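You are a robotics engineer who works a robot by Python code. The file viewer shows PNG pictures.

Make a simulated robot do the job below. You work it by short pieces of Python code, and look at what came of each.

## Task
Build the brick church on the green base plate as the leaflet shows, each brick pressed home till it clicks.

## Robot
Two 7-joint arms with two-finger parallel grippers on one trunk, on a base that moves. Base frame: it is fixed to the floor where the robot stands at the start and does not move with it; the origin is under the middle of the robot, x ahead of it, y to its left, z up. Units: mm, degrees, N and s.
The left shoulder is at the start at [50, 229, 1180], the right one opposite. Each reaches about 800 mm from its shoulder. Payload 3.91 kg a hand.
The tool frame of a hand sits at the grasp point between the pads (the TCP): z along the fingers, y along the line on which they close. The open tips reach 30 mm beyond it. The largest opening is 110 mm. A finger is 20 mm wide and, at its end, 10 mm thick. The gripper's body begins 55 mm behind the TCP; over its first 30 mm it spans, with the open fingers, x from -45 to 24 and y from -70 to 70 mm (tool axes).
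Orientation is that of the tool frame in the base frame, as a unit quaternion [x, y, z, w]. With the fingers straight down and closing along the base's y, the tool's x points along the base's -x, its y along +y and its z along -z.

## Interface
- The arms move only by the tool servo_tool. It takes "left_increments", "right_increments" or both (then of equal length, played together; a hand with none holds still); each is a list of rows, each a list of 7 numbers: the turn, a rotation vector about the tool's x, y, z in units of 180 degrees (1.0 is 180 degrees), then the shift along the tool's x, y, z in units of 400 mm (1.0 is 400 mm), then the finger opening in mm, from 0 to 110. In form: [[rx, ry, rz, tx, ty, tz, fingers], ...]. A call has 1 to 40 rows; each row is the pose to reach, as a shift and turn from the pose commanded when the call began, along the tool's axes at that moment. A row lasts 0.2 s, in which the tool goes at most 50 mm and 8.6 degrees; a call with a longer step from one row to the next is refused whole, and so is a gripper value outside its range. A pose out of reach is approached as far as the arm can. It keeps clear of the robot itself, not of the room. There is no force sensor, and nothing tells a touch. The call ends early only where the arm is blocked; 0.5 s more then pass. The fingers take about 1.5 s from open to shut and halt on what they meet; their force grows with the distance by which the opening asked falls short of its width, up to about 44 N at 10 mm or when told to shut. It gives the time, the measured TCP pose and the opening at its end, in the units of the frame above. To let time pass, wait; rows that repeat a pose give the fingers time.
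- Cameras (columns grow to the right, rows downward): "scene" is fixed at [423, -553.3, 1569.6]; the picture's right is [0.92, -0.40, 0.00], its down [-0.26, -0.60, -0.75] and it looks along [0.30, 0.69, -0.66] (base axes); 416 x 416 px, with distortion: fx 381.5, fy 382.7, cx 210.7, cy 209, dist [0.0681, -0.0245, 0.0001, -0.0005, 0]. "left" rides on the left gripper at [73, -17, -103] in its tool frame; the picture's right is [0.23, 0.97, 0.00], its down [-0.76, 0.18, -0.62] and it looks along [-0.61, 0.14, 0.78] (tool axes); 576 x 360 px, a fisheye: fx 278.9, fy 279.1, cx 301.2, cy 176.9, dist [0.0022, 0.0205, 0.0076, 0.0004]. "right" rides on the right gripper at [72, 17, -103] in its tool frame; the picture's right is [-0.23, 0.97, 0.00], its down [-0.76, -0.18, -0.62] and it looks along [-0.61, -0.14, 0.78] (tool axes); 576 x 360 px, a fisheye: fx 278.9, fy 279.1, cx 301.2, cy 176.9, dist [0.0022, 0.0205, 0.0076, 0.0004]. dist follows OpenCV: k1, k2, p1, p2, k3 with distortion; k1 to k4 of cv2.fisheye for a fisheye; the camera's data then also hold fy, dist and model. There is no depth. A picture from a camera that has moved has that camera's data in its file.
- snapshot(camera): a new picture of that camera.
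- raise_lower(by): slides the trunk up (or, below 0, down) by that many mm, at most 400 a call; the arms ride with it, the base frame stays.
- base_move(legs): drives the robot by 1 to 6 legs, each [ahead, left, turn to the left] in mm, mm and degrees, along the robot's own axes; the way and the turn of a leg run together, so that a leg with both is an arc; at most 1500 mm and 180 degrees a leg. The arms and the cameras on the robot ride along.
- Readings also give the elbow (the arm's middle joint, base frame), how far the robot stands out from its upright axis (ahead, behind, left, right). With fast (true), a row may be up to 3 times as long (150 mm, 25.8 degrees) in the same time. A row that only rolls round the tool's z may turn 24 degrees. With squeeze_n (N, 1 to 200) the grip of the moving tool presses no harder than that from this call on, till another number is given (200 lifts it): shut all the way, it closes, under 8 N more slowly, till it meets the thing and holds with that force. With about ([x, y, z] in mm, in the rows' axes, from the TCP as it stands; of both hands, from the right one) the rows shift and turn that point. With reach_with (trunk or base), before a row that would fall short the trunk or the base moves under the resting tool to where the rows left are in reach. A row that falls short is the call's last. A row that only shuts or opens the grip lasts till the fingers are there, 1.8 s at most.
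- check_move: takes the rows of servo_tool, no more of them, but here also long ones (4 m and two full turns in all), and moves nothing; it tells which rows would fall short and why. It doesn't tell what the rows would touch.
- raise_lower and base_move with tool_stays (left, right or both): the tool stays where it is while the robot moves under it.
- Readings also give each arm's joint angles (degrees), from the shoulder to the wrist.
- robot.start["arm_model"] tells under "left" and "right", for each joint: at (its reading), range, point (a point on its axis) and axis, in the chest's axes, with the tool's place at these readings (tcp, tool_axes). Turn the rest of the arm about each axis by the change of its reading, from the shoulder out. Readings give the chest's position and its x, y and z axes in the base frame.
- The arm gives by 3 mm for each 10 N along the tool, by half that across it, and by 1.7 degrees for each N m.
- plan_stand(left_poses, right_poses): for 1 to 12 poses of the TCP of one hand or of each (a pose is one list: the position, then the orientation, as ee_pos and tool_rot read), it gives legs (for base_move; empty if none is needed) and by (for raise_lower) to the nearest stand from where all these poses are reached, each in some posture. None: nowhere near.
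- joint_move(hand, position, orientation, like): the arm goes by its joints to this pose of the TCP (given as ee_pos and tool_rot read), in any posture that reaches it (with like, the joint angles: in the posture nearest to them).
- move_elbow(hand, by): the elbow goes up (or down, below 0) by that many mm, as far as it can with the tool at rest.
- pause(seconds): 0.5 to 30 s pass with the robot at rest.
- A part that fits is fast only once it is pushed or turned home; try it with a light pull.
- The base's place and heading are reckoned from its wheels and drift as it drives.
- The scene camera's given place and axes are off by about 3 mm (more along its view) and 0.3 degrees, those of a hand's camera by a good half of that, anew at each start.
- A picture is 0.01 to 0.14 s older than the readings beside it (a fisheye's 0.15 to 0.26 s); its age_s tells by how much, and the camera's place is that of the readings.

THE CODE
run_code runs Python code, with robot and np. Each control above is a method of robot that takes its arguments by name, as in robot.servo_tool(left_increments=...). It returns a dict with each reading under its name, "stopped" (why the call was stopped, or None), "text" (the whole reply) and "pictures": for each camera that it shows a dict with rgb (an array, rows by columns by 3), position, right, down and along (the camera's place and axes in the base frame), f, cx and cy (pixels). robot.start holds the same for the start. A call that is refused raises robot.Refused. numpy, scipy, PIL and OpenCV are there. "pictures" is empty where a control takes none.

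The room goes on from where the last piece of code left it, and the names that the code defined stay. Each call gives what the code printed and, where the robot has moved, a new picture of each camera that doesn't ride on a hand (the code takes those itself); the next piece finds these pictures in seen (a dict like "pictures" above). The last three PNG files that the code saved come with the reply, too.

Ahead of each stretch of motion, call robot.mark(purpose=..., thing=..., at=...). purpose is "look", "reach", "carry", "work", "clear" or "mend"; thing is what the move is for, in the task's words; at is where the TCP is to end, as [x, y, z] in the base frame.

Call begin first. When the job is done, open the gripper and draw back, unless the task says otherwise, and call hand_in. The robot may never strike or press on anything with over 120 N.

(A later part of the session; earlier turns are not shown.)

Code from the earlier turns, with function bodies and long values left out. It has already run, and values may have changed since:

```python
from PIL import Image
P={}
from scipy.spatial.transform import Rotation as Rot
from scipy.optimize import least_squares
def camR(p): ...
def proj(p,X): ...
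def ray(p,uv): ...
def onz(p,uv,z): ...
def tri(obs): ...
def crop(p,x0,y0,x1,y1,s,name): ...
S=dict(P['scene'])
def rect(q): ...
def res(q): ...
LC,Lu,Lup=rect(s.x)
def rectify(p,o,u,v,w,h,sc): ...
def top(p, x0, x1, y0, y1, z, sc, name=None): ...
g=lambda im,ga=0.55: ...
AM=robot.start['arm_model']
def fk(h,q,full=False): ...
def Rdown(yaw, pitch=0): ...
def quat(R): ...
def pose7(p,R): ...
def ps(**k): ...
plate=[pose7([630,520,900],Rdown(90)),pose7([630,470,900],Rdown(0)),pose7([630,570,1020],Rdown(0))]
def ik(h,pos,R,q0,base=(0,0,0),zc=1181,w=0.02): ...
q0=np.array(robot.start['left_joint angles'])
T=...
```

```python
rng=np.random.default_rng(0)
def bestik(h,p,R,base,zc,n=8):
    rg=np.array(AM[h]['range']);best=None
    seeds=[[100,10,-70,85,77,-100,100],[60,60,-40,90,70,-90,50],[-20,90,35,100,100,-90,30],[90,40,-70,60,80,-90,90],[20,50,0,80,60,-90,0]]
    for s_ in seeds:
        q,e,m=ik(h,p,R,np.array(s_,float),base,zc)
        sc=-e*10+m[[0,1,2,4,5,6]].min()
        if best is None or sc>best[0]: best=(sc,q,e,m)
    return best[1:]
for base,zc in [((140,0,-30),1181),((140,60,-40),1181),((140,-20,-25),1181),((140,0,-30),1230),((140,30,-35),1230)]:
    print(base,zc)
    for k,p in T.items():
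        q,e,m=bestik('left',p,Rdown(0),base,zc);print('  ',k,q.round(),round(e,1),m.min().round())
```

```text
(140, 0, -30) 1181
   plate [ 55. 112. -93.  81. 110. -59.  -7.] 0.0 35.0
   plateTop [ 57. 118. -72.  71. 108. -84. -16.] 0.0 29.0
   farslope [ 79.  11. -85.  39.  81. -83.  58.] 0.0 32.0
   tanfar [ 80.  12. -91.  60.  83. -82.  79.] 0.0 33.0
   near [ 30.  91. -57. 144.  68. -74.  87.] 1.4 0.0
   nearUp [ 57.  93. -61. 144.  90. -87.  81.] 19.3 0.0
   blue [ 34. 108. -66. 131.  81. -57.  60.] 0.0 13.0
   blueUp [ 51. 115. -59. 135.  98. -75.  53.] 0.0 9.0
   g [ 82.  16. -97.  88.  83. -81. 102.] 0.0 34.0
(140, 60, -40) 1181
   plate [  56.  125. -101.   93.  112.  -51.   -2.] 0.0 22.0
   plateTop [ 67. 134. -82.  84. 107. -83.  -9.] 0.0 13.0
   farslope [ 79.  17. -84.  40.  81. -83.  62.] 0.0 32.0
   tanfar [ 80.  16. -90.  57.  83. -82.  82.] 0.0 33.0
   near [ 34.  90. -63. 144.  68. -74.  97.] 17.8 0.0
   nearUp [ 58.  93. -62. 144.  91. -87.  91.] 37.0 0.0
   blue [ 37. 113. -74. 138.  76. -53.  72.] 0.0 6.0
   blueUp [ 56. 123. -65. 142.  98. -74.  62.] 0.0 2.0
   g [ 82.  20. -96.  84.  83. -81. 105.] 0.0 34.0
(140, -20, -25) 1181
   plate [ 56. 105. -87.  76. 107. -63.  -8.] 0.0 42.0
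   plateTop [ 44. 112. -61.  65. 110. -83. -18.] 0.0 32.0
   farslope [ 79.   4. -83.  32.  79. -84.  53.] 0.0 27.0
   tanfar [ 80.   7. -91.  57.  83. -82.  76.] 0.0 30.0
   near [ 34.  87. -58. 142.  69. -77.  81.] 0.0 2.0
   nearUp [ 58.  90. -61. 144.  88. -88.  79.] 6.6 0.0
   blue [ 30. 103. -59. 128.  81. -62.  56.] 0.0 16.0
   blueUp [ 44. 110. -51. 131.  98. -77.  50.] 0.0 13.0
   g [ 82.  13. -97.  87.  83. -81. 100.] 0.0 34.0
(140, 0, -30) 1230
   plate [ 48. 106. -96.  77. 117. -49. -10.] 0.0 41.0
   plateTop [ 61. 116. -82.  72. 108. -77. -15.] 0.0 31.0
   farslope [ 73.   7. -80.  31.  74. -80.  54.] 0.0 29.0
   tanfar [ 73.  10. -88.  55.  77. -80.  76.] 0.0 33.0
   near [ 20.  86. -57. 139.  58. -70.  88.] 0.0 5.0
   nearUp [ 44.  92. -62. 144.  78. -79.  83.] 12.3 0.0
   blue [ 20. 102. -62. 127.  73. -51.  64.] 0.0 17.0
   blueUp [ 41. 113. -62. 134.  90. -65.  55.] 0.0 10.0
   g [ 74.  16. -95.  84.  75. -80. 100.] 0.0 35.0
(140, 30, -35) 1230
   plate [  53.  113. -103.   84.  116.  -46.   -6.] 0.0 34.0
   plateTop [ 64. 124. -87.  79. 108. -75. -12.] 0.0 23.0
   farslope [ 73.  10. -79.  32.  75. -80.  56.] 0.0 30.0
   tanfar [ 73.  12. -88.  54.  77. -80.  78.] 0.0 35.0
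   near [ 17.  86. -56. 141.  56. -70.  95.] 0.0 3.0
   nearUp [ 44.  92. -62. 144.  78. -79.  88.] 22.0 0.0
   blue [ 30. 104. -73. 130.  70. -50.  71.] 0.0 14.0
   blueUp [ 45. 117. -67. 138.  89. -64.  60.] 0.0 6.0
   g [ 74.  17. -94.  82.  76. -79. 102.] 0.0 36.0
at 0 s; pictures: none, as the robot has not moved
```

```python
from scipy.spatial.transform import Slerp
ST={'last':robot.start}
def meas(h='left',r=None):
    r=r or ST['last']
    return np.array(r[h+'_ee_pos'],float),Rot.from_quat(r[h+'_tool_rot']).as_matrix()
CMD={h:meas(h) for h in('left','right')}
OPEN={'left':110.,'right':110.}
def torows(h,path):
    p0,R0=CMD[h];rows=[]
    for p,R,o in path:
        rows.append([float(x) for x in np.r_[Rot.from_matrix(R0.T@R).as_rotvec()/np.pi,R0.T@(p-p0)/400,np.clip(o,0,110)]])
    return rows
def plan(h,wps,v=42.,w=7.5,blend=25.,ease=True,start=None):
    # wps: list of (pos,R,opening[,speed]); corners are rounded, speed eased at both ends
    p0,R0,o0=start or (CMD[h][0],CMD[h][1],OPEN[h])
    ps=[np.array(p0,float)];Rs=[R0];os_=[o0];tt=[0.]
    for wp in wps:
        p=np.array(wp[0],float);R=wp[1] if wp[1] is not None else Rs[-1];o=wp[2] if wp[2] is not None else os_[-1]
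        vv=wp[3] if len(wp)>3 else v
        d=max(np.linalg.norm(p-ps[-1])/vv,np.degrees(Rot.from_matrix(Rs[-1].T@R).magnitude())/w,1e-3)
        ps.append(p);Rs.append(R);os_.append(o);tt.append(tt[-1]+d)
    tt=np.array(tt);ps=np.array(ps);sl=Slerp(tt,Rot.from_matrix(np.array(Rs)))
    Ttot=tt[-1];k=1.6 if ease else 0.0
    n=int(np.ceil(Ttot+k-1e-6));n=max(n,1);sc=(Ttot+k)/n
    out=[]
    for i in range(1,n+1):
        t=i*sc
        ts=np.clip(t-np.linspace(0,k,9),0,Ttot)   # box filter: eases the ends and rounds corners
        p=np.stack([np.interp(ts,tt,ps[:,j]) for j in range(3)],1).mean(0)
        out.append((p,sl([min(ts.mean(),Ttot)]).as_matrix()[0],float(np.interp(ts.mean(),tt,os_))))
    out[-1]=(ps[-1],Rs[-1],os_[-1])
    return out
def brief(r,h='left'):
    p,R=meas(h,r)
    print(f"t={r['time_s']} {h} pos {p} err {(p-CMD[h][0]).round(1)} rot err {np.degrees(Rot.from_matrix(R@CMD[h][1].T).as_rotvec()).round(2)} open {r[h+'_opening']} q {r[h+'_joint angles']} chest z {r['chest position'][2]} stopped {r['stopped']}")
def play(h,path,**kw):
    for i in range(0,len(path),40):
        seg=path[i:i+40]
        r=robot.servo_tool(**{h+'_increments':torows(h,seg)},**kw)
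        ST['last']=r;CMD[h]=(seg[-1][0].copy(),seg[-1][1].copy());OPEN[h]=seg[-1][2]
        brief(r,h)
        if r['stopped']: print(r['text']);break
    return r
def go(h,wps,kw={},**k): return play(h,plan(h,wps,**k),**kw)
def chk(h,path):
    r=robot.check_move(**{h+'_increments':torows(h,path[:40])});print(len(path),r['text'][:900])
pr=plan('right',[([380,-250,1170],Rdown(-25),None),([260,-420,1130],Rdown(-50),None)])
chk('right',pr)
```

```text
13 right hand would fall short: row 12, 13 (row 12: joint 6 at its end (1 is at the shoulder); short by 34.0 mm and 4.0 degrees; another posture of the arm reaches the last pose; with reach_with the robot looks for a place from which the rows are in reach)
at 0 s; pictures: scene
```

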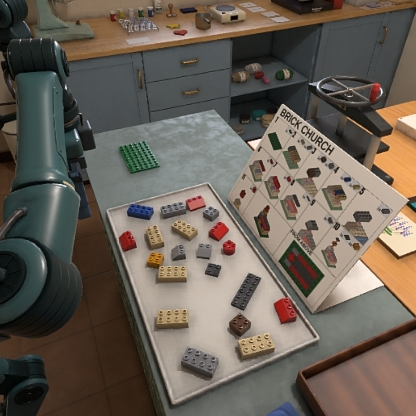

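```python
for wp in ([([400,-250,1130],Rdown(-25),None),([300,-480,1080],Rdown(-50),None)],
           [([400,-250,1130],Rdown(-20,10),None),([340,-440,1100],Rdown(-40,20),None)],
           [([360,-420,1110],Rdown(-30,0),None)]):
    chk('right',plan('right',wp))
```

```text
14 every row is in reach
13 every row is in reach
12 every row is in reach
at 0 s; pictures: scene
```

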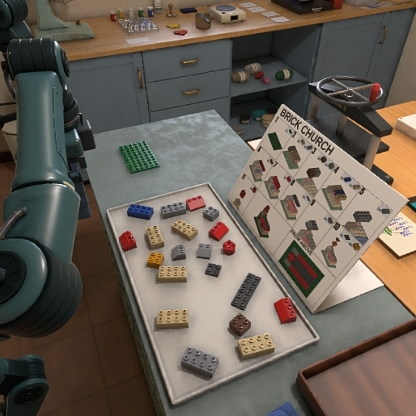

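```python
robot.mark(purpose='clear',thing='right hand, out of the way of the tray',at=[350,-440,1110])
r=go('right',[([350,-440,1110],Rdown(-30),None)])
print(r['text'])
if not r['stopped']:
    robot.mark(purpose='reach',thing='bricks and green base plate (working stand)',at=[628,107,1183])
    r=robot.base_move(legs=[[142,5,-25]]);ST['last']=r;print(r['text'])
    CMD={h:meas(h) for h in('left','right')}
def snap(c='left'):
    r=robot.snapshot(camera=c);p=r['pictures'][c]
    if 'left_ee_pos' in r: p['tcp']=meas('left',r);p['open']=r['left_opening']
    else: p['tcp']=meas('left');p['open']=ST['last']['left_opening']
    return p
L1=snap();crop(L1,0,0,576,360,2.5,'a.png')
```

```text
t=3.2 right pos [ 352.6 -440.3 1111.8] err [ 2.6 -0.3  1.8] rot err [0.17 0.19 0.2 ] open 109.9 q [106.6, 86.1, -84.6, 108.6, -81.4, 110.4, -126.1] chest z 1181.4 stopped None
time_s: 3.2
left_ee_pos: [387.7, 321.3, 1182.9]
left_tool_rot: [-0.002, 1.0, 0.0, 0.0]
left_opening: 109.8
left_joint angles: [-18.9, 125.9, 35.3, 106.2, 125.6, -91.0, 33.5]
left_elbow: [125.8, 472.8, 1357.3]
right_ee_pos: [352.6, -440.3, 1111.8]
right_tool_rot: [0.257, 0.966, 0.001, -0.002]
right_opening: 109.9
right_joint angles: [106.6, 86.1, -84.6, 108.6, -81.4, 110.4, -126.1]
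right_elbow: [88.7, -533.6, 1195.5]
right joints allow a turn about the tool's z of: [290.0, -40.0]
trunk travel left (down, up): [-400.0, 103.0]
robot x, y, heading: [-1.8, -2.3, 0.1]
stands out: [433.0, 295.0, 548.0, 595.0]
chest position: [-0.4, -0.3, 1181.4]
chest axes: [[1.0, 0.0, 0.0], [0.0, 1.0, 0.0], [0.0, 0.0, 1.0]]
time_s: 5.2
left_ee_pos: [625.8, 101.3, 1183.1]
left_tool_rot: [0.219, 0.976, 0.0, 0.001]
left_opening: 109.8
left_joint angles: [-18.9, 125.9, 35.3, 106.2, 125.6, -91.0, 33.5]
left_elbow: [455.2, 347.3, 1356.7]
right_ee_pos: [268.2, -572.3, 1112.4]
right_tool_rot: [0.463, 0.887, 0.001, -0.002]
right_opening: 109.9
right_joint angles: [106.6, 86.1, -84.6, 108.6, -81.4, 110.4, -126.0]
right_elbow: [-13.8, -548.6, 1195.2]
trunk travel left (down, up): [-400.0, 103.0]
robot x, y, heading: [137.4, -21.9, -25.4]
stands out: [434.0, 295.0, 548.0, 595.0]
chest position: [138.9, -25.2, 1181.2]
chest axes: [[0.9043, -0.427, -0.0002], [0.427, 0.9043, 0.0001], [0.0002, -0.0002, 1.0]]
at 5 s; pictures: scene, a.png
```

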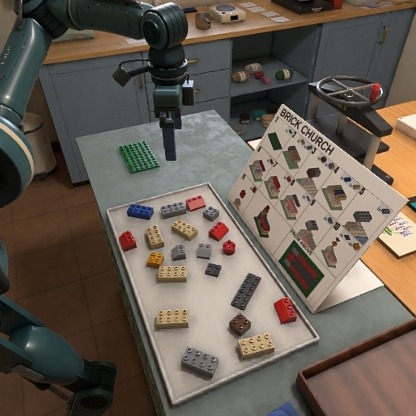

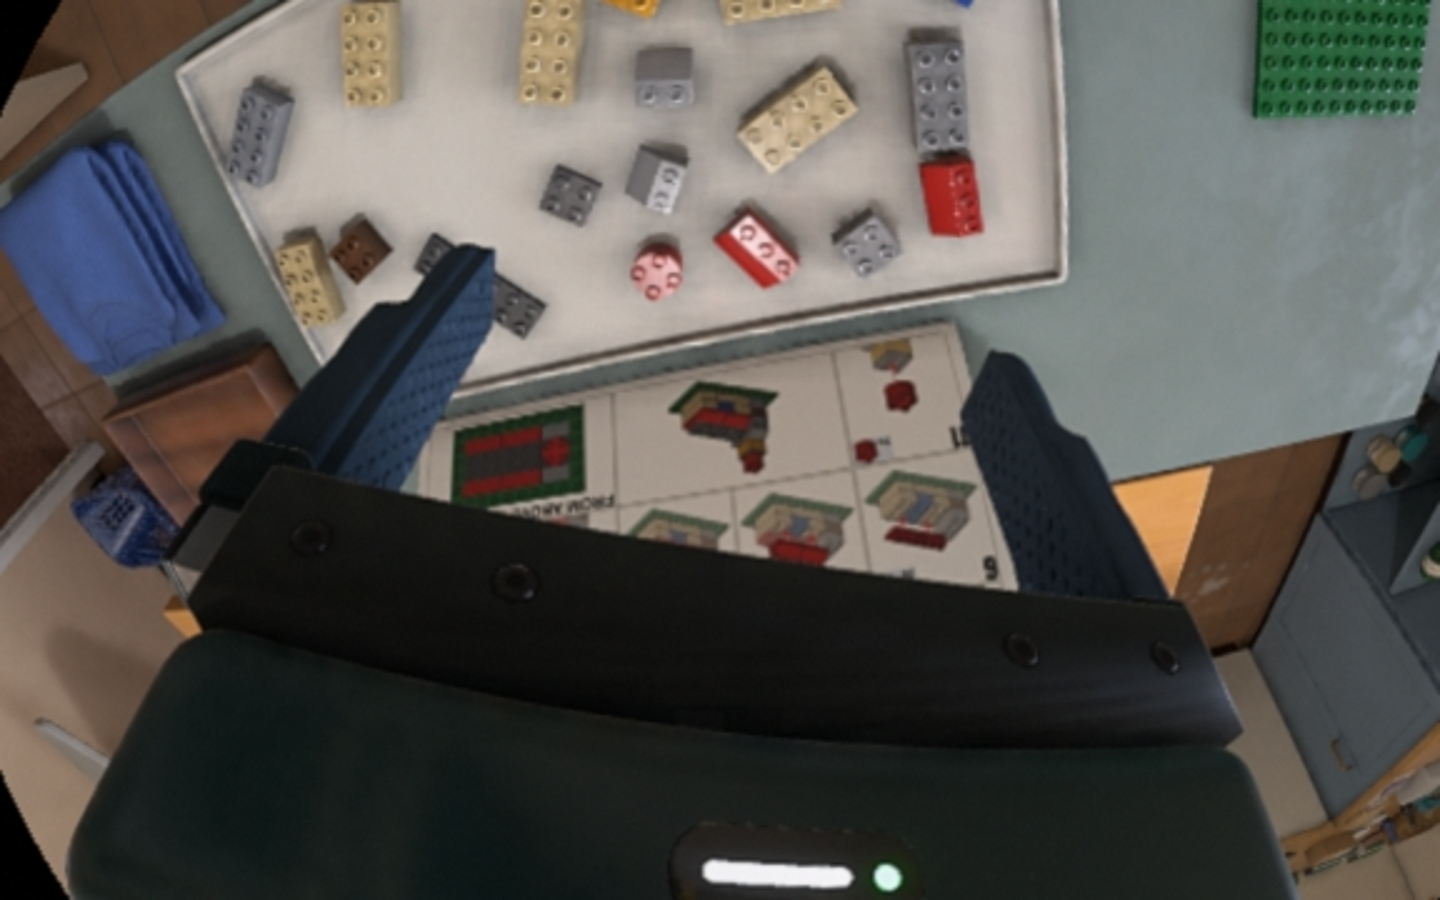

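```python
# camera in tool frame
p,R=L1['tcp'];CT=R.T@(L1['position']-p);CR=R.T@camR(L1);print(CT,CR.round(3))
def vcam(p,R,base=None):
    c=dict(L1);c['position']=p+R@CT;M=R@CR;c['right'],c['down'],c['along']=M[:,0],M[:,1],M[:,2];return c
tp=np.array([850,72,1088.]);tR=Rdown(-5,28)
c=vcam(tp,tR)
for j in range(3):
    print([proj(c,LC[0]+Lu*(5+82*i)-Lup*(32+89*j))[0].round().astype(int).tolist() for i in range(6)])
n=np.cross(Lu,Lup);n*=-np.sign(n[0]);print('tip clearance',[(tp+tR@np.array(t)-LC[3])@n for t in ([-10,65,30],[-10,-65,30],[-45,0,-55])])
pl=plan('left',[(tp,tR,None)],v=38);chk('left',pl)
robot.mark(purpose='look',thing='leaflet',at=tp.tolist())
r=play('left',pl)
L2=snap()
crop(L2,0,0,576,360,2.5,'a.png')
Image.fromarray(rectify(L2,LC[0],Lu,-Lup,424,240,4)).save('b.png')
```

```text
[  73.16066176  -18.1431198  -103.35088183] [[ 0.228 -0.763 -0.605]
 [ 0.974  0.178  0.142]
 [-0.001 -0.622  0.783]]
[[447, 244], [363, 237], [262, 225], [165, 208], [89, 193], [33, 180]]
[[466, 146], [382, 127], [277, 110], [177, 99], [98, 94], [40, 92]]
[[472, 51], [392, 26], [295, 7], [199, -1], [120, 2], [59, 9]]
tip clearance [np.float64(47.22121953928641), np.float64(58.100100414879456), np.float64(105.15236900325658)]
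9 every row is in reach
t=7.4 left pos [ 849.5   71.4 1087.6] err [-0.5 -0.6 -0.4] rot err [-0.    0.07 -0.2 ] open 109.8 q [-47.0, 137.8, 32.2, 80.5, 104.8, -52.3, 46.8] chest z 1181.3 stopped None
at 7 s; pictures: scene, a.png, b.png
```

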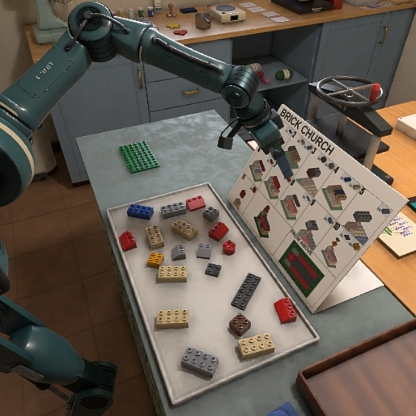

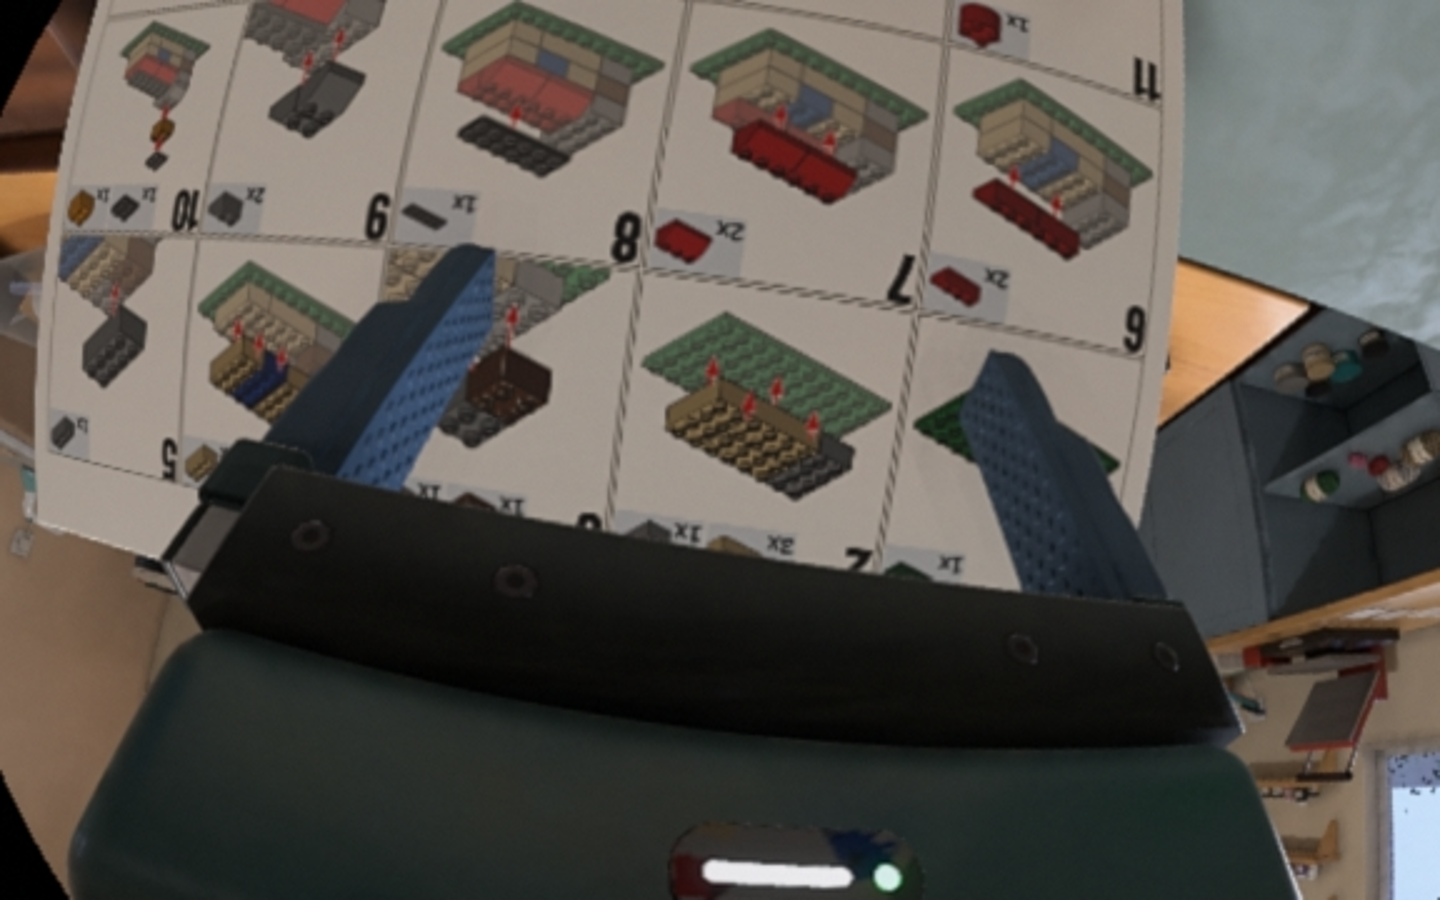

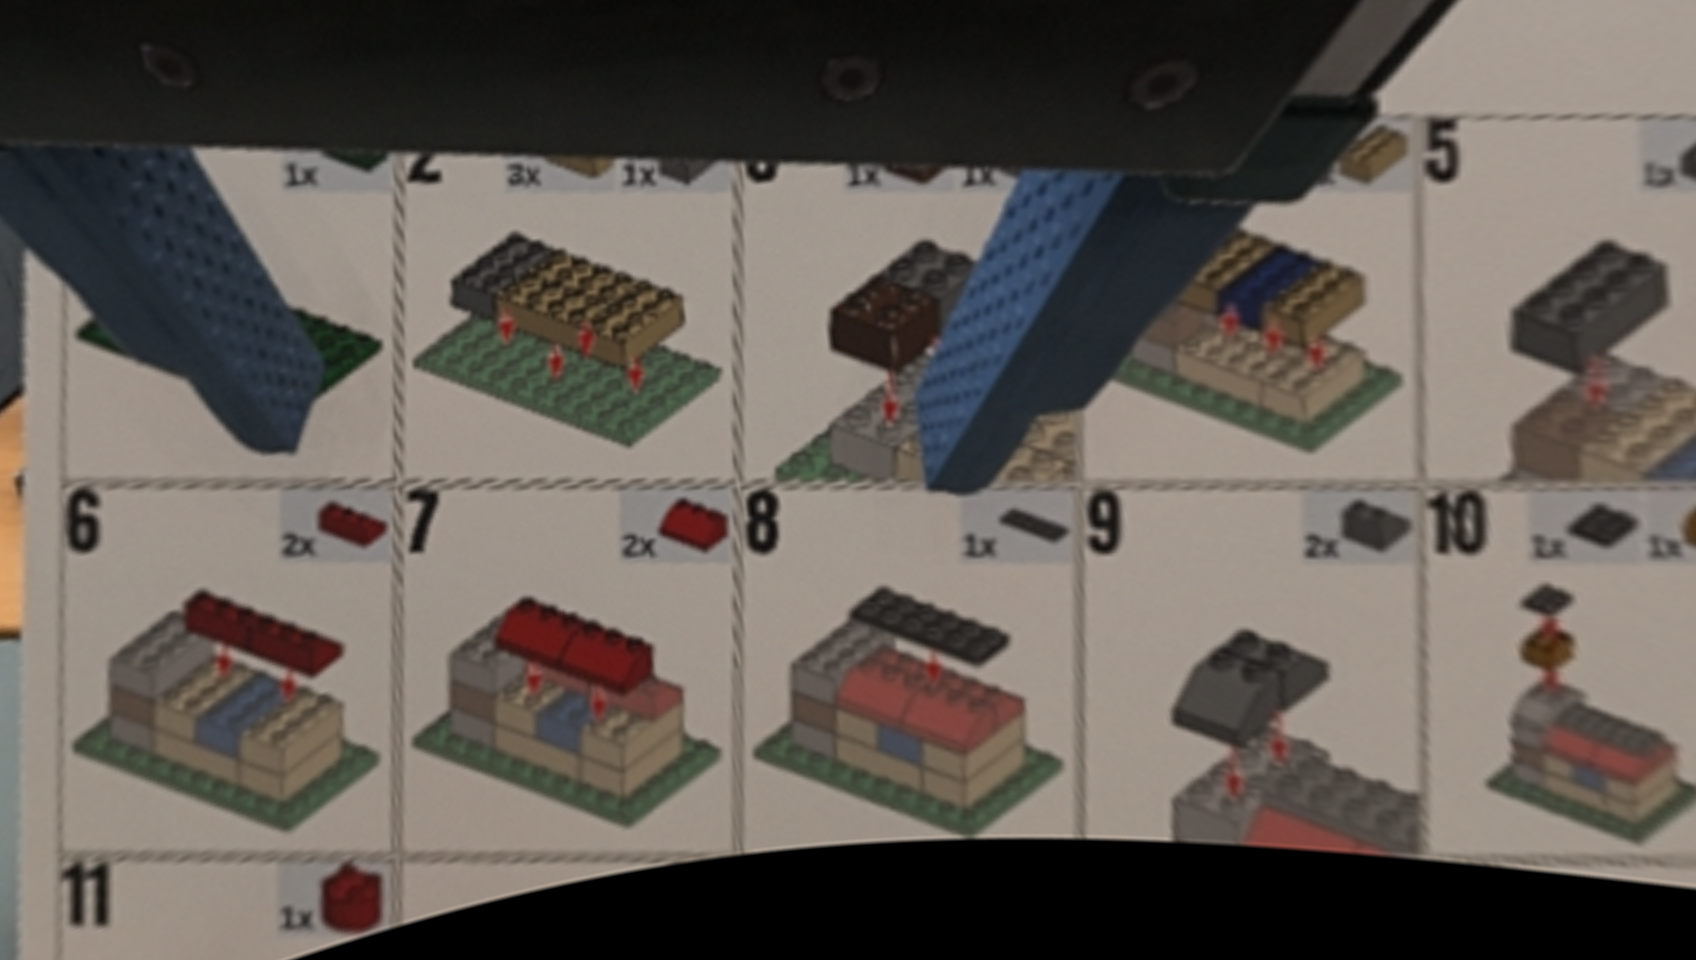

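```python
def snapavg(n=4,c='left'):
    ps_=[snap(c) for _ in range(n)]
    p=dict(ps_[-1]);p['rgb']=np.mean([q['rgb'].astype(float) for q in ps_],0).round().astype(np.uint8);return p
L2=snapavg(8)
def pan(p,x0,y0,w,h,sc): return g(rectify(p,LC[0]+Lu*x0-Lup*y0,Lu,-Lup,w,h,sc),0.7)
Image.fromarray(np.hstack([pan(L2,100,50,85,70,10),pan(L2,275,50,85,70,10)])).save('a.png')
Image.fromarray(np.hstack([pan(L2,15,140,85,72,10),pan(L2,100,140,85,72,10)])).save('b.png')
Image.fromarray(np.hstack([pan(L2,185,140,85,72,8),pan(L2,275,140,85,72,8),pan(L2,360,140,75,72,8)])).save('c.png')
```

```text
at 7 s; pictures: a.png, b.png, c.png
```

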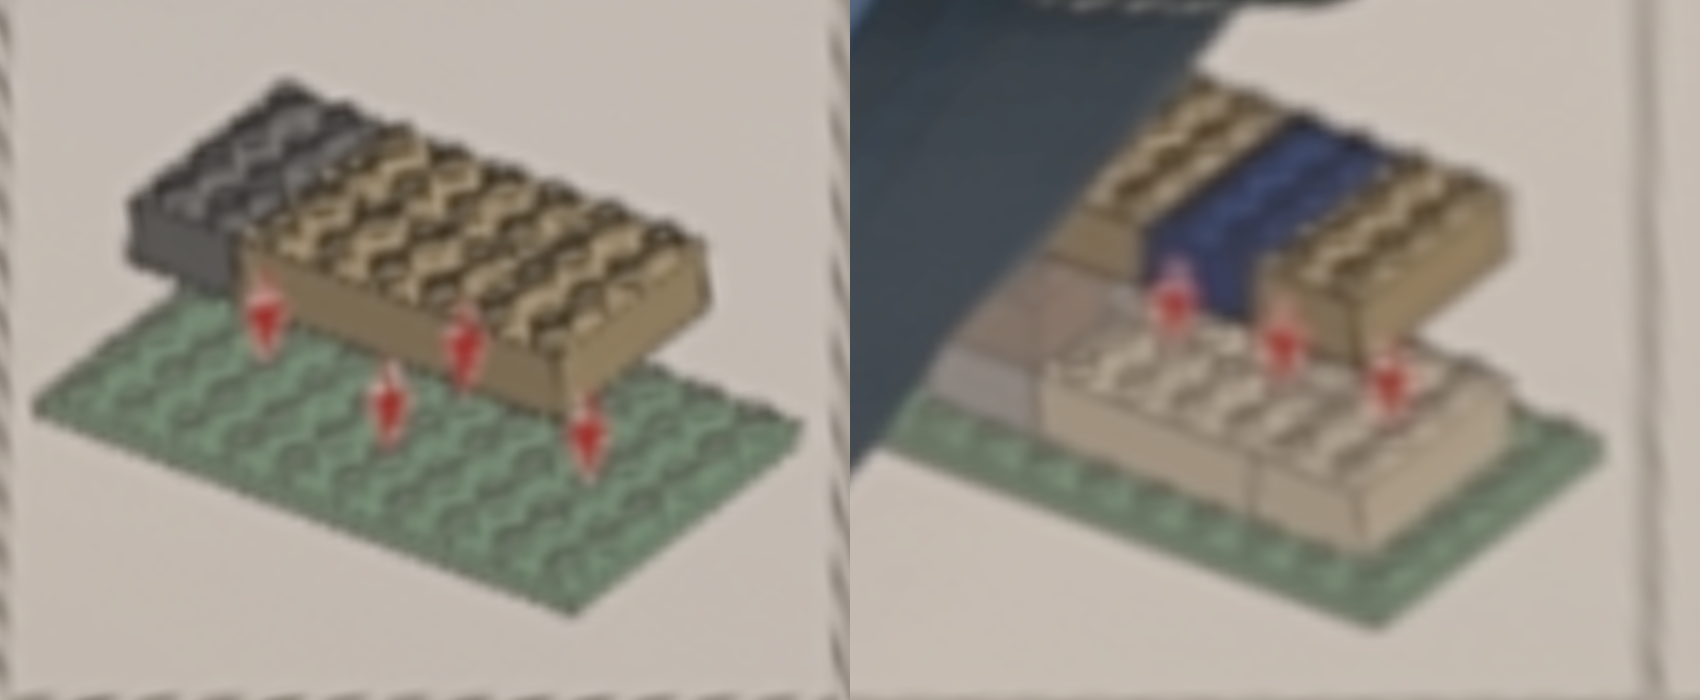

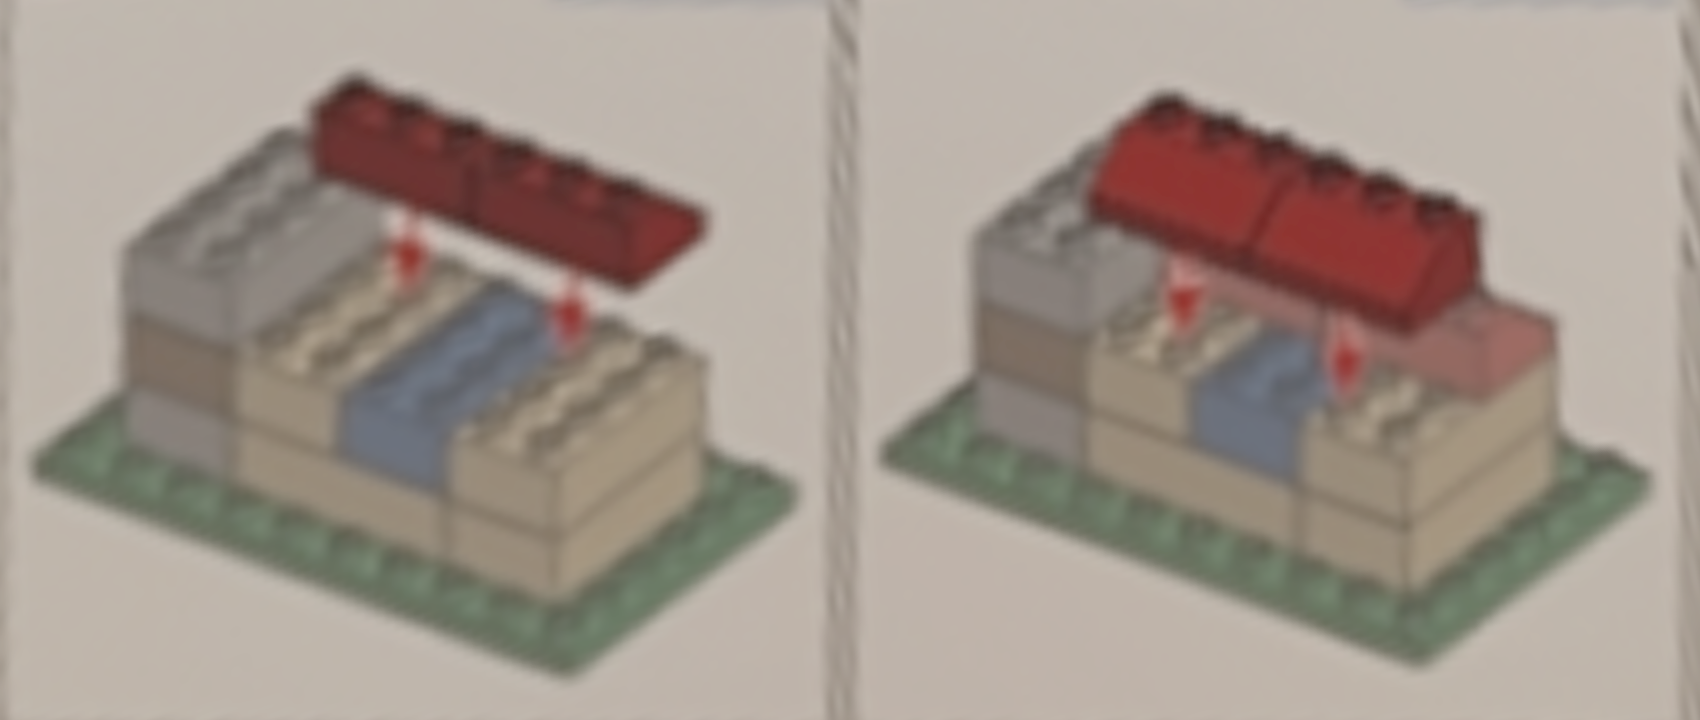

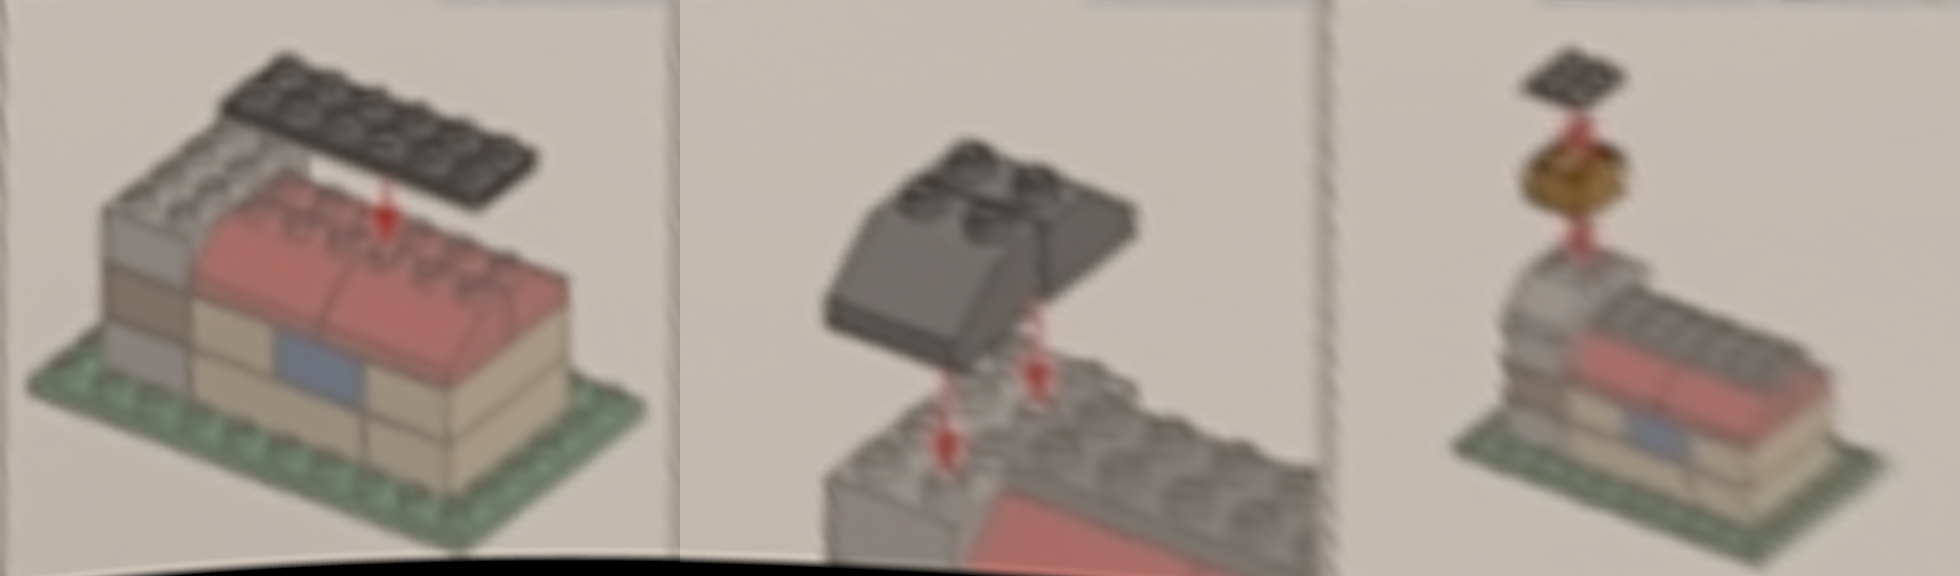

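```python
top(L1,560,800,-280,300,880,2.9,'a.png')
top(P['right'],460,700,-280,300,880,2.9,'b.png')
top(S,460,800,-280,300,880,2.9,'c.png')
```

```text
at 7 s; pictures: a.png, b.png, c.png
```

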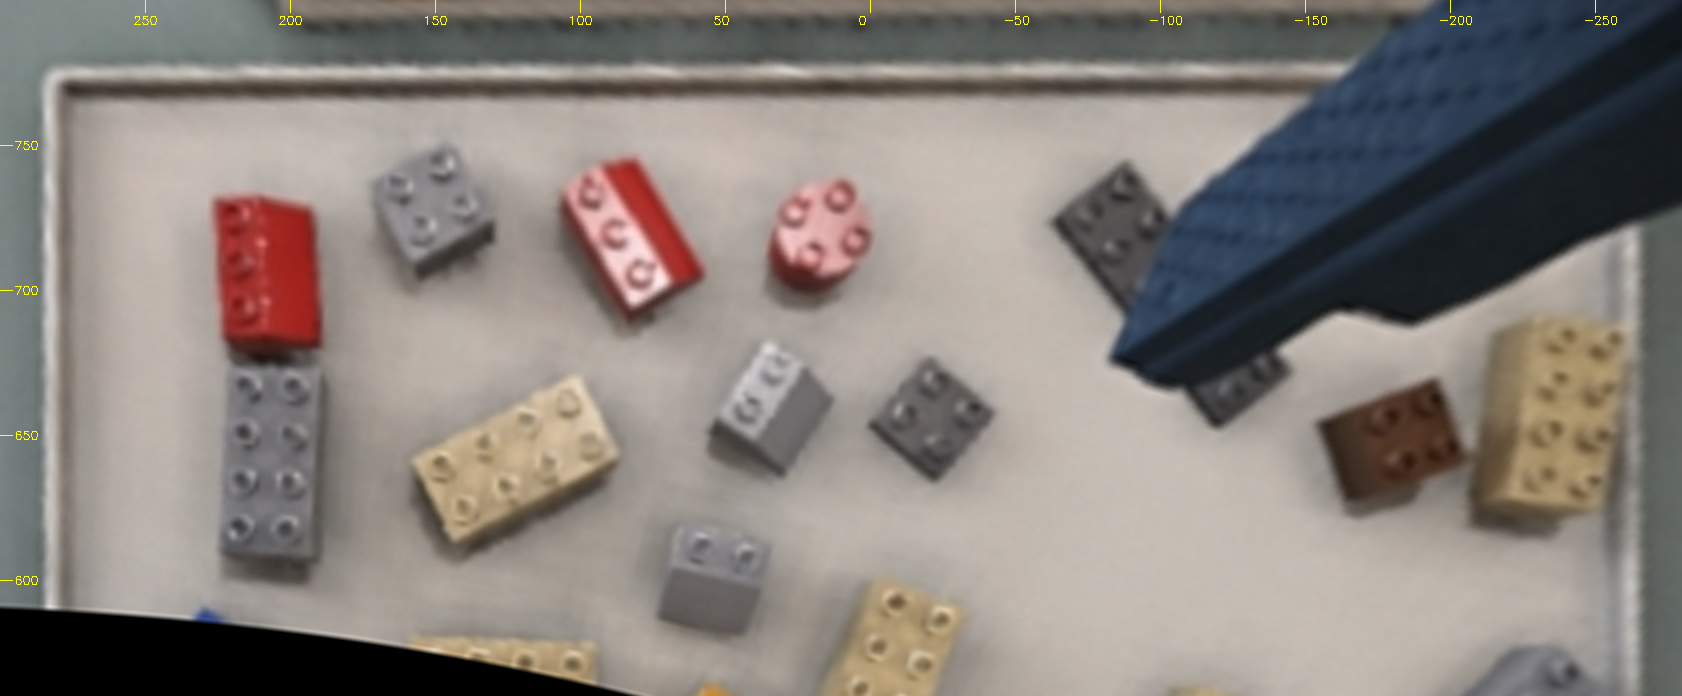

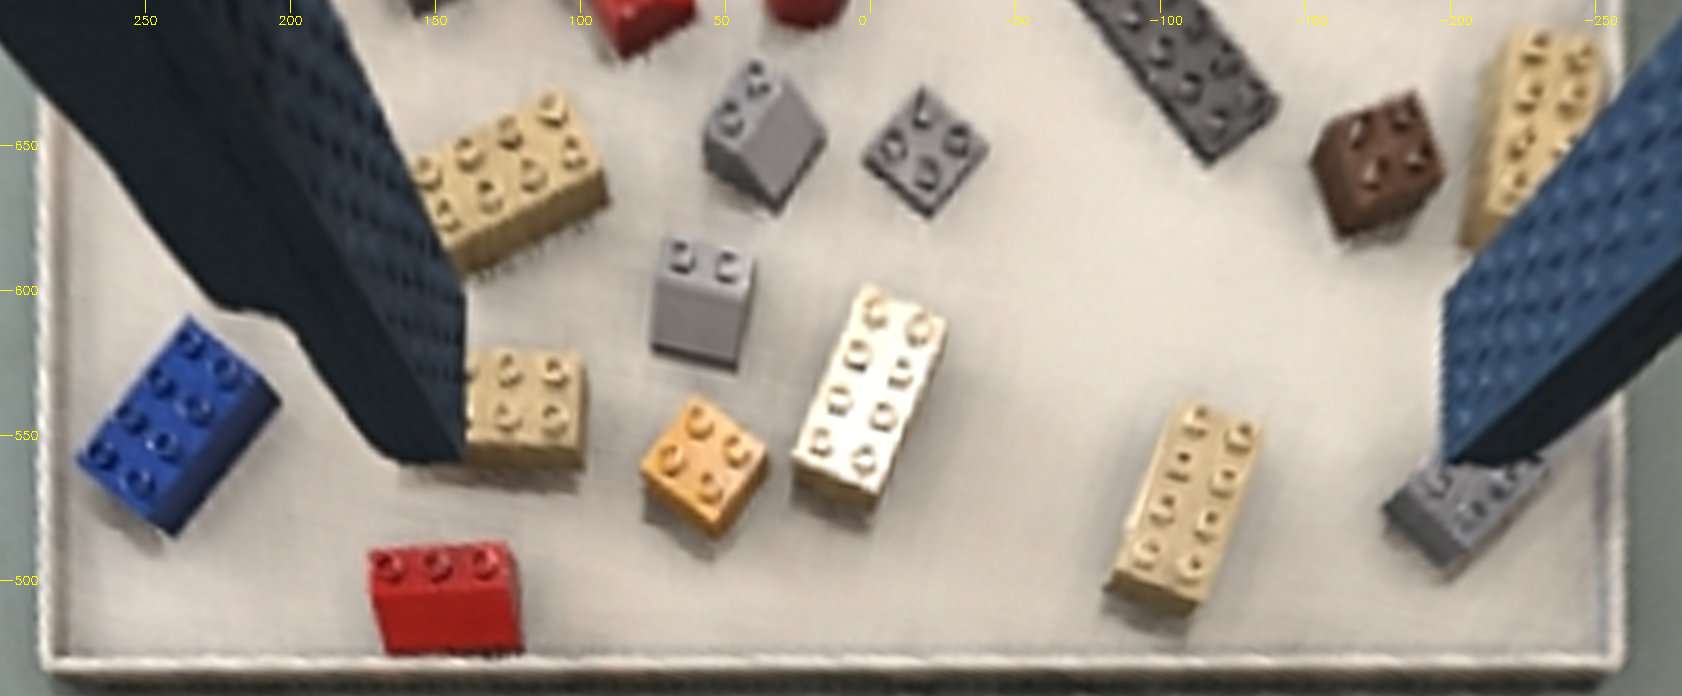

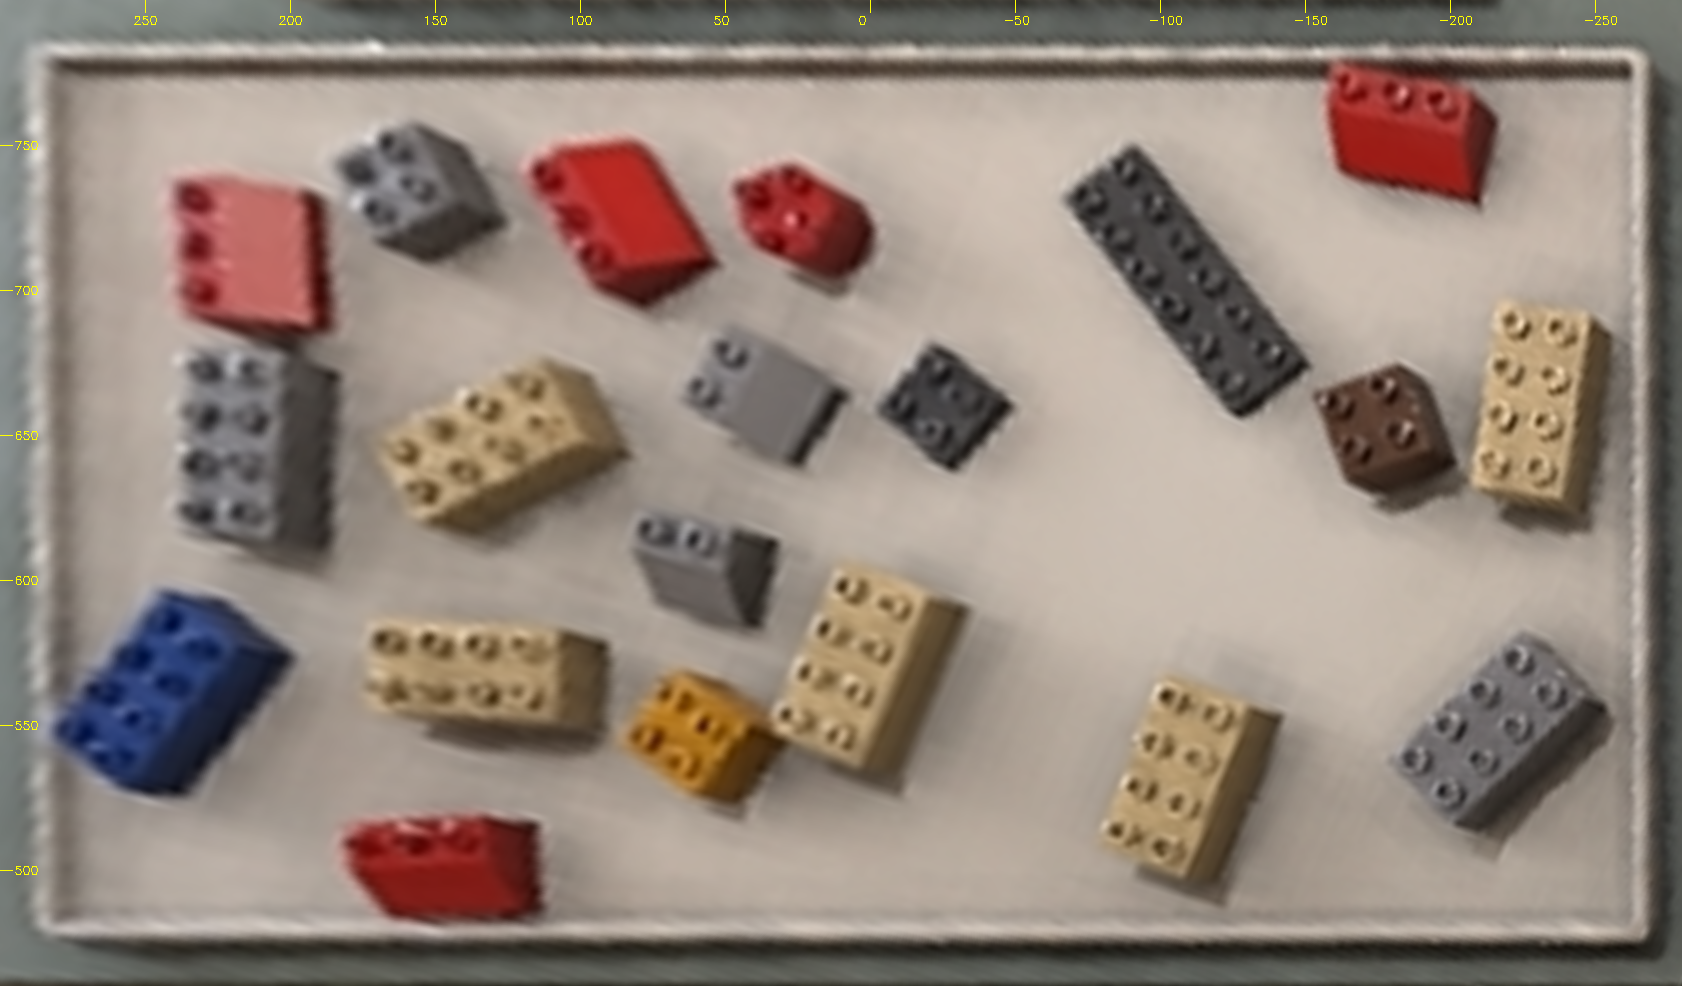

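```python
def chkw(wps):
    r=robot.check_move(left_increments=torows('left',[(np.array(p,float),R,80) for p,R in wps]));print(r['text'][:700])
chkw([([700,110,1020],Rdown(15,8)),([642,122,945],Rdown(26)),([642,122,900],Rdown(26)),([642,130,950],Rdown(26)),([630,520,950],Rdown(0)),([630,520,895],Rdown(0)),([630,520,950],Rdown(0)),([560,130,950],Rdown(0)),([560,130,900],Rdown(0)),([630,520,950],Rdown(0)),([600,100,950],Rdown(20)),([548,-215,950],Rdown(50)),([548,-215,900],Rdown(50))])
chkw([([700,110,1020],Rdown(15,8)),([642,122,945],Rdown(26)),([548,-215,950],Rdown(50))])
for p,y in (([642,122,945],26),([630,520,950],0),([630,520,900],90),([630,520,900],-90),([548,-215,950],50)):
    for s_ in ([-47,138,32,80,105,-52,47],[60,60,-70,90,70,-90,50],[-20,60,30,100,70,-90,30]):
        q,e,m=ik('left',p,Rdown(y),np.array(s_,float),(138,-23,-25.3),1181);print(p,y,q.round(),round(e,1))
```

```text
left hand would fall short: row 12, 13 (row 12: joint 1, 2 at its end (1 is at the shoulder); short by 145.0 mm and 14.0 degrees; another posture of the arm reaches the last pose; with reach_with the robot looks for a place from which the rows are in reach)
left hand would fall short: row 3 (row 3: joint 1, 2 at its end (1 is at the shoulder); short by 150.0 mm and 10.0 degrees; another posture of the arm reaches the last pose; with reach_with the robot looks for a place from which the rows are in reach)
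[642, 122, 945] 26 [-43. 122.  21. 114. 102. -58.  89.] 0.0
[642, 122, 945] 26 [ 67.  74. -72. 114.  82. -89.  91.] 0.0
[642, 122, 945] 26 [ 69.  74. -74. 114.  83. -88.  91.] 0.0
[630, 520, 950] 0 [ -39.   64.   60.   77.   66. -103.  -10.] 0.0
[630, 520, 950] 0 [ 52. 109. -77.  77. 107. -70.  -8.] 0.0
[630, 520, 950] 0 [ -39.   64.   60.   77.   66. -103.  -10.] 0.0
[630, 520, 900] 90 [ 32. 107. -73.  75. 118. -57.  78.] 0.0
[630, 520, 900] 90 [ 47. 106. -82.  75. 111. -62.  80.] 0.0
[630, 520, 900] 90 [-36.  62.  53.  75.  65. -96.  79.] 0.0
[630, 520, 900] -90 [ -36.   62.   53.   75.   65.  -96. -101.] 0.0
[630, 520, 900] -90 [ 52. 106. -84.  75. 109. -63. -99.] 0.0
[630, 520, 900] -90 [ -36.   62.   53.   75.   65.  -96. -101.] 0.0
[548, -215, 950] 50 [-66. 147.  60. 113. 102. -58. 148.] 116.4
[548, -215, 950] 50 [ 82.  14. -87.  89.  82. -91. 150.] 0.0
[548, -215, 950] 50 [ 83.  14. -88.  89.  83. -90. 150.] 0.0
at 7 s; pictures: scene
```

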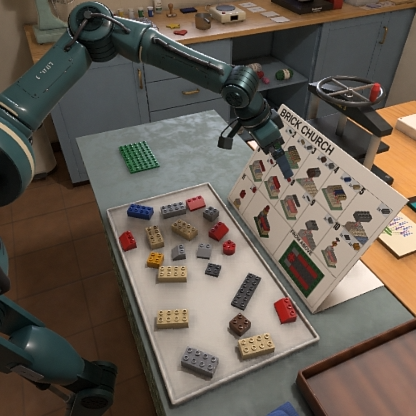

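```python
BASE=(138.9,-25.2,-25.3)
def fkw(q):
    p,R,pts,_=fk('left',q,True);Rb=Rot.from_euler('z',BASE[2],degrees=True).as_matrix();o=np.array([BASE[0],BASE[1],1181.3])
    return Rb@p+o,Rb@R,pts@Rb.T+o
qa=np.array(ST['last']['left_joint angles']);print(fkw(qa)[0])
qb,e,m=ik('left',[642,122,965],Rdown(26),np.array([67,74,-72,114,82,-89,91.]),BASE);print(qb.round())
for t in np.linspace(0,1,11):
    p,R,pts=fkw(qa+(qb-qa)*t);tips=[p+R@np.array(x) for x in ([-10,65,30],[-10,-65,30])]
    print(round(t,1),p.round(),R[:,2].round(2),'elbow',pts[3].round(),'leaflet',np.round([(x-LC[3])@n for x in tips]))
```

```text
[ 849.80533062   71.41465064 1087.94977707]
[ 82.  75. -86. 115.  87. -88.  91.]
0.0 [ 850.   71. 1088.] [ 0.47 -0.04 -0.88] elbow [ 535.  263. 1330.] leaflet [47. 58.]
0.1 [ 843.  172. 1116.] [ 0.48  0.08 -0.87] elbow [ 500.  309. 1345.] leaflet [79. 64.]
0.2 [ 818.  255. 1121.] [ 0.45  0.14 -0.88] elbow [ 465.  352. 1343.] leaflet [114.  79.]
0.3 [ 784.  313. 1103.] [ 0.38  0.16 -0.91] elbow [ 435.  389. 1326.] leaflet [143.  93.]
0.4 [ 750.  340. 1069.] [ 0.3   0.12 -0.95] elbow [ 414.  417. 1297.] leaflet [162. 102.]
0.5 [ 721.  337. 1028.] [ 0.22  0.06 -0.97] elbow [ 404.  435. 1262.] leaflet [172. 106.]
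0.6 [699. 308. 992.] [ 0.14 -0.02 -0.99] elbow [ 406.  442. 1226.] leaflet [177. 108.]
0.7 [682. 263. 966.] [ 0.06 -0.07 -1.  ] elbow [ 419.  439. 1194.] leaflet [180. 112.]
0.8 [668. 211. 954.] [ 0.01 -0.09 -1.  ] elbow [ 442.  427. 1172.] leaflet [185. 123.]
0.9 [654. 162. 955.] [-0.02 -0.07 -1.  ] elbow [ 469.  408. 1163.] leaflet [194. 138.]
1.0 [642. 122. 965.] [ 0. -0. -1.] elbow [ 497.  385. 1169.] leaflet [206. 157.]
at 7 s; pictures: none, as the robot has not moved
```

```python
robot.mark(purpose='reach',thing='tan 2x4 brick (step 2)',at=[642,122,965])
try:
    r=robot.joint_move(hand='left',position=[642,122,965],orientation=quat(Rdown(26)).tolist(),like=[82,75,-86,115,87,-88,91])
    ST['last']=r;CMD['left']=(np.array([642,122,965.]),Rdown(26));brief(r);print(r['text'])
except robot.Refused as e: print('refused',e)
L3=snapavg(4);crop(L3,0,0,576,360,2.5,'a.png');crop(L3,200,30,400,160,8,'b.png')
```

```text
t=12.1 left pos [642.7 122.  965.6] err [0.7 0.  0.6] rot err [-0.08  0.34  0.13] open 109.8 q [76.2, 74.6, -79.5, 114.2, 85.7, -88.9, 90.7] chest z 1183.5 stopped None
time_s: 12.1
left_ee_pos: [642.7, 122.0, 965.6]
left_tool_rot: [-0.226, 0.974, 0.0, -0.003]
left_opening: 109.8
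left_joint angles: [76.2, 74.6, -79.5, 114.2, 85.7, -88.9, 90.7]
left_elbow: [496.8, 383.9, 1161.2]
right_ee_pos: [268.1, -572.3, 1112.5]
right_tool_rot: [0.463, 0.887, 0.001, -0.002]
right_opening: 109.9
right_joint angles: [97.9, 86.2, -76.0, 108.8, -81.9, 110.6, -126.0]
right_elbow: [-11.5, -550.8, 1193.7]
trunk travel left (down, up): [-400.0, 103.0]
robot x, y, heading: [137.7, -22.0, -25.4]
stands out: [455.0, 295.0, 587.0, 595.0]
chest position: [137.4, -24.8, 1183.5]
chest axes: [[0.9041, -0.4273, 0.0], [0.4273, 0.9041, 0.0], [0.0, 0.0, 1.0]]
at 12 s; pictures: scene, a.png, b.png
```

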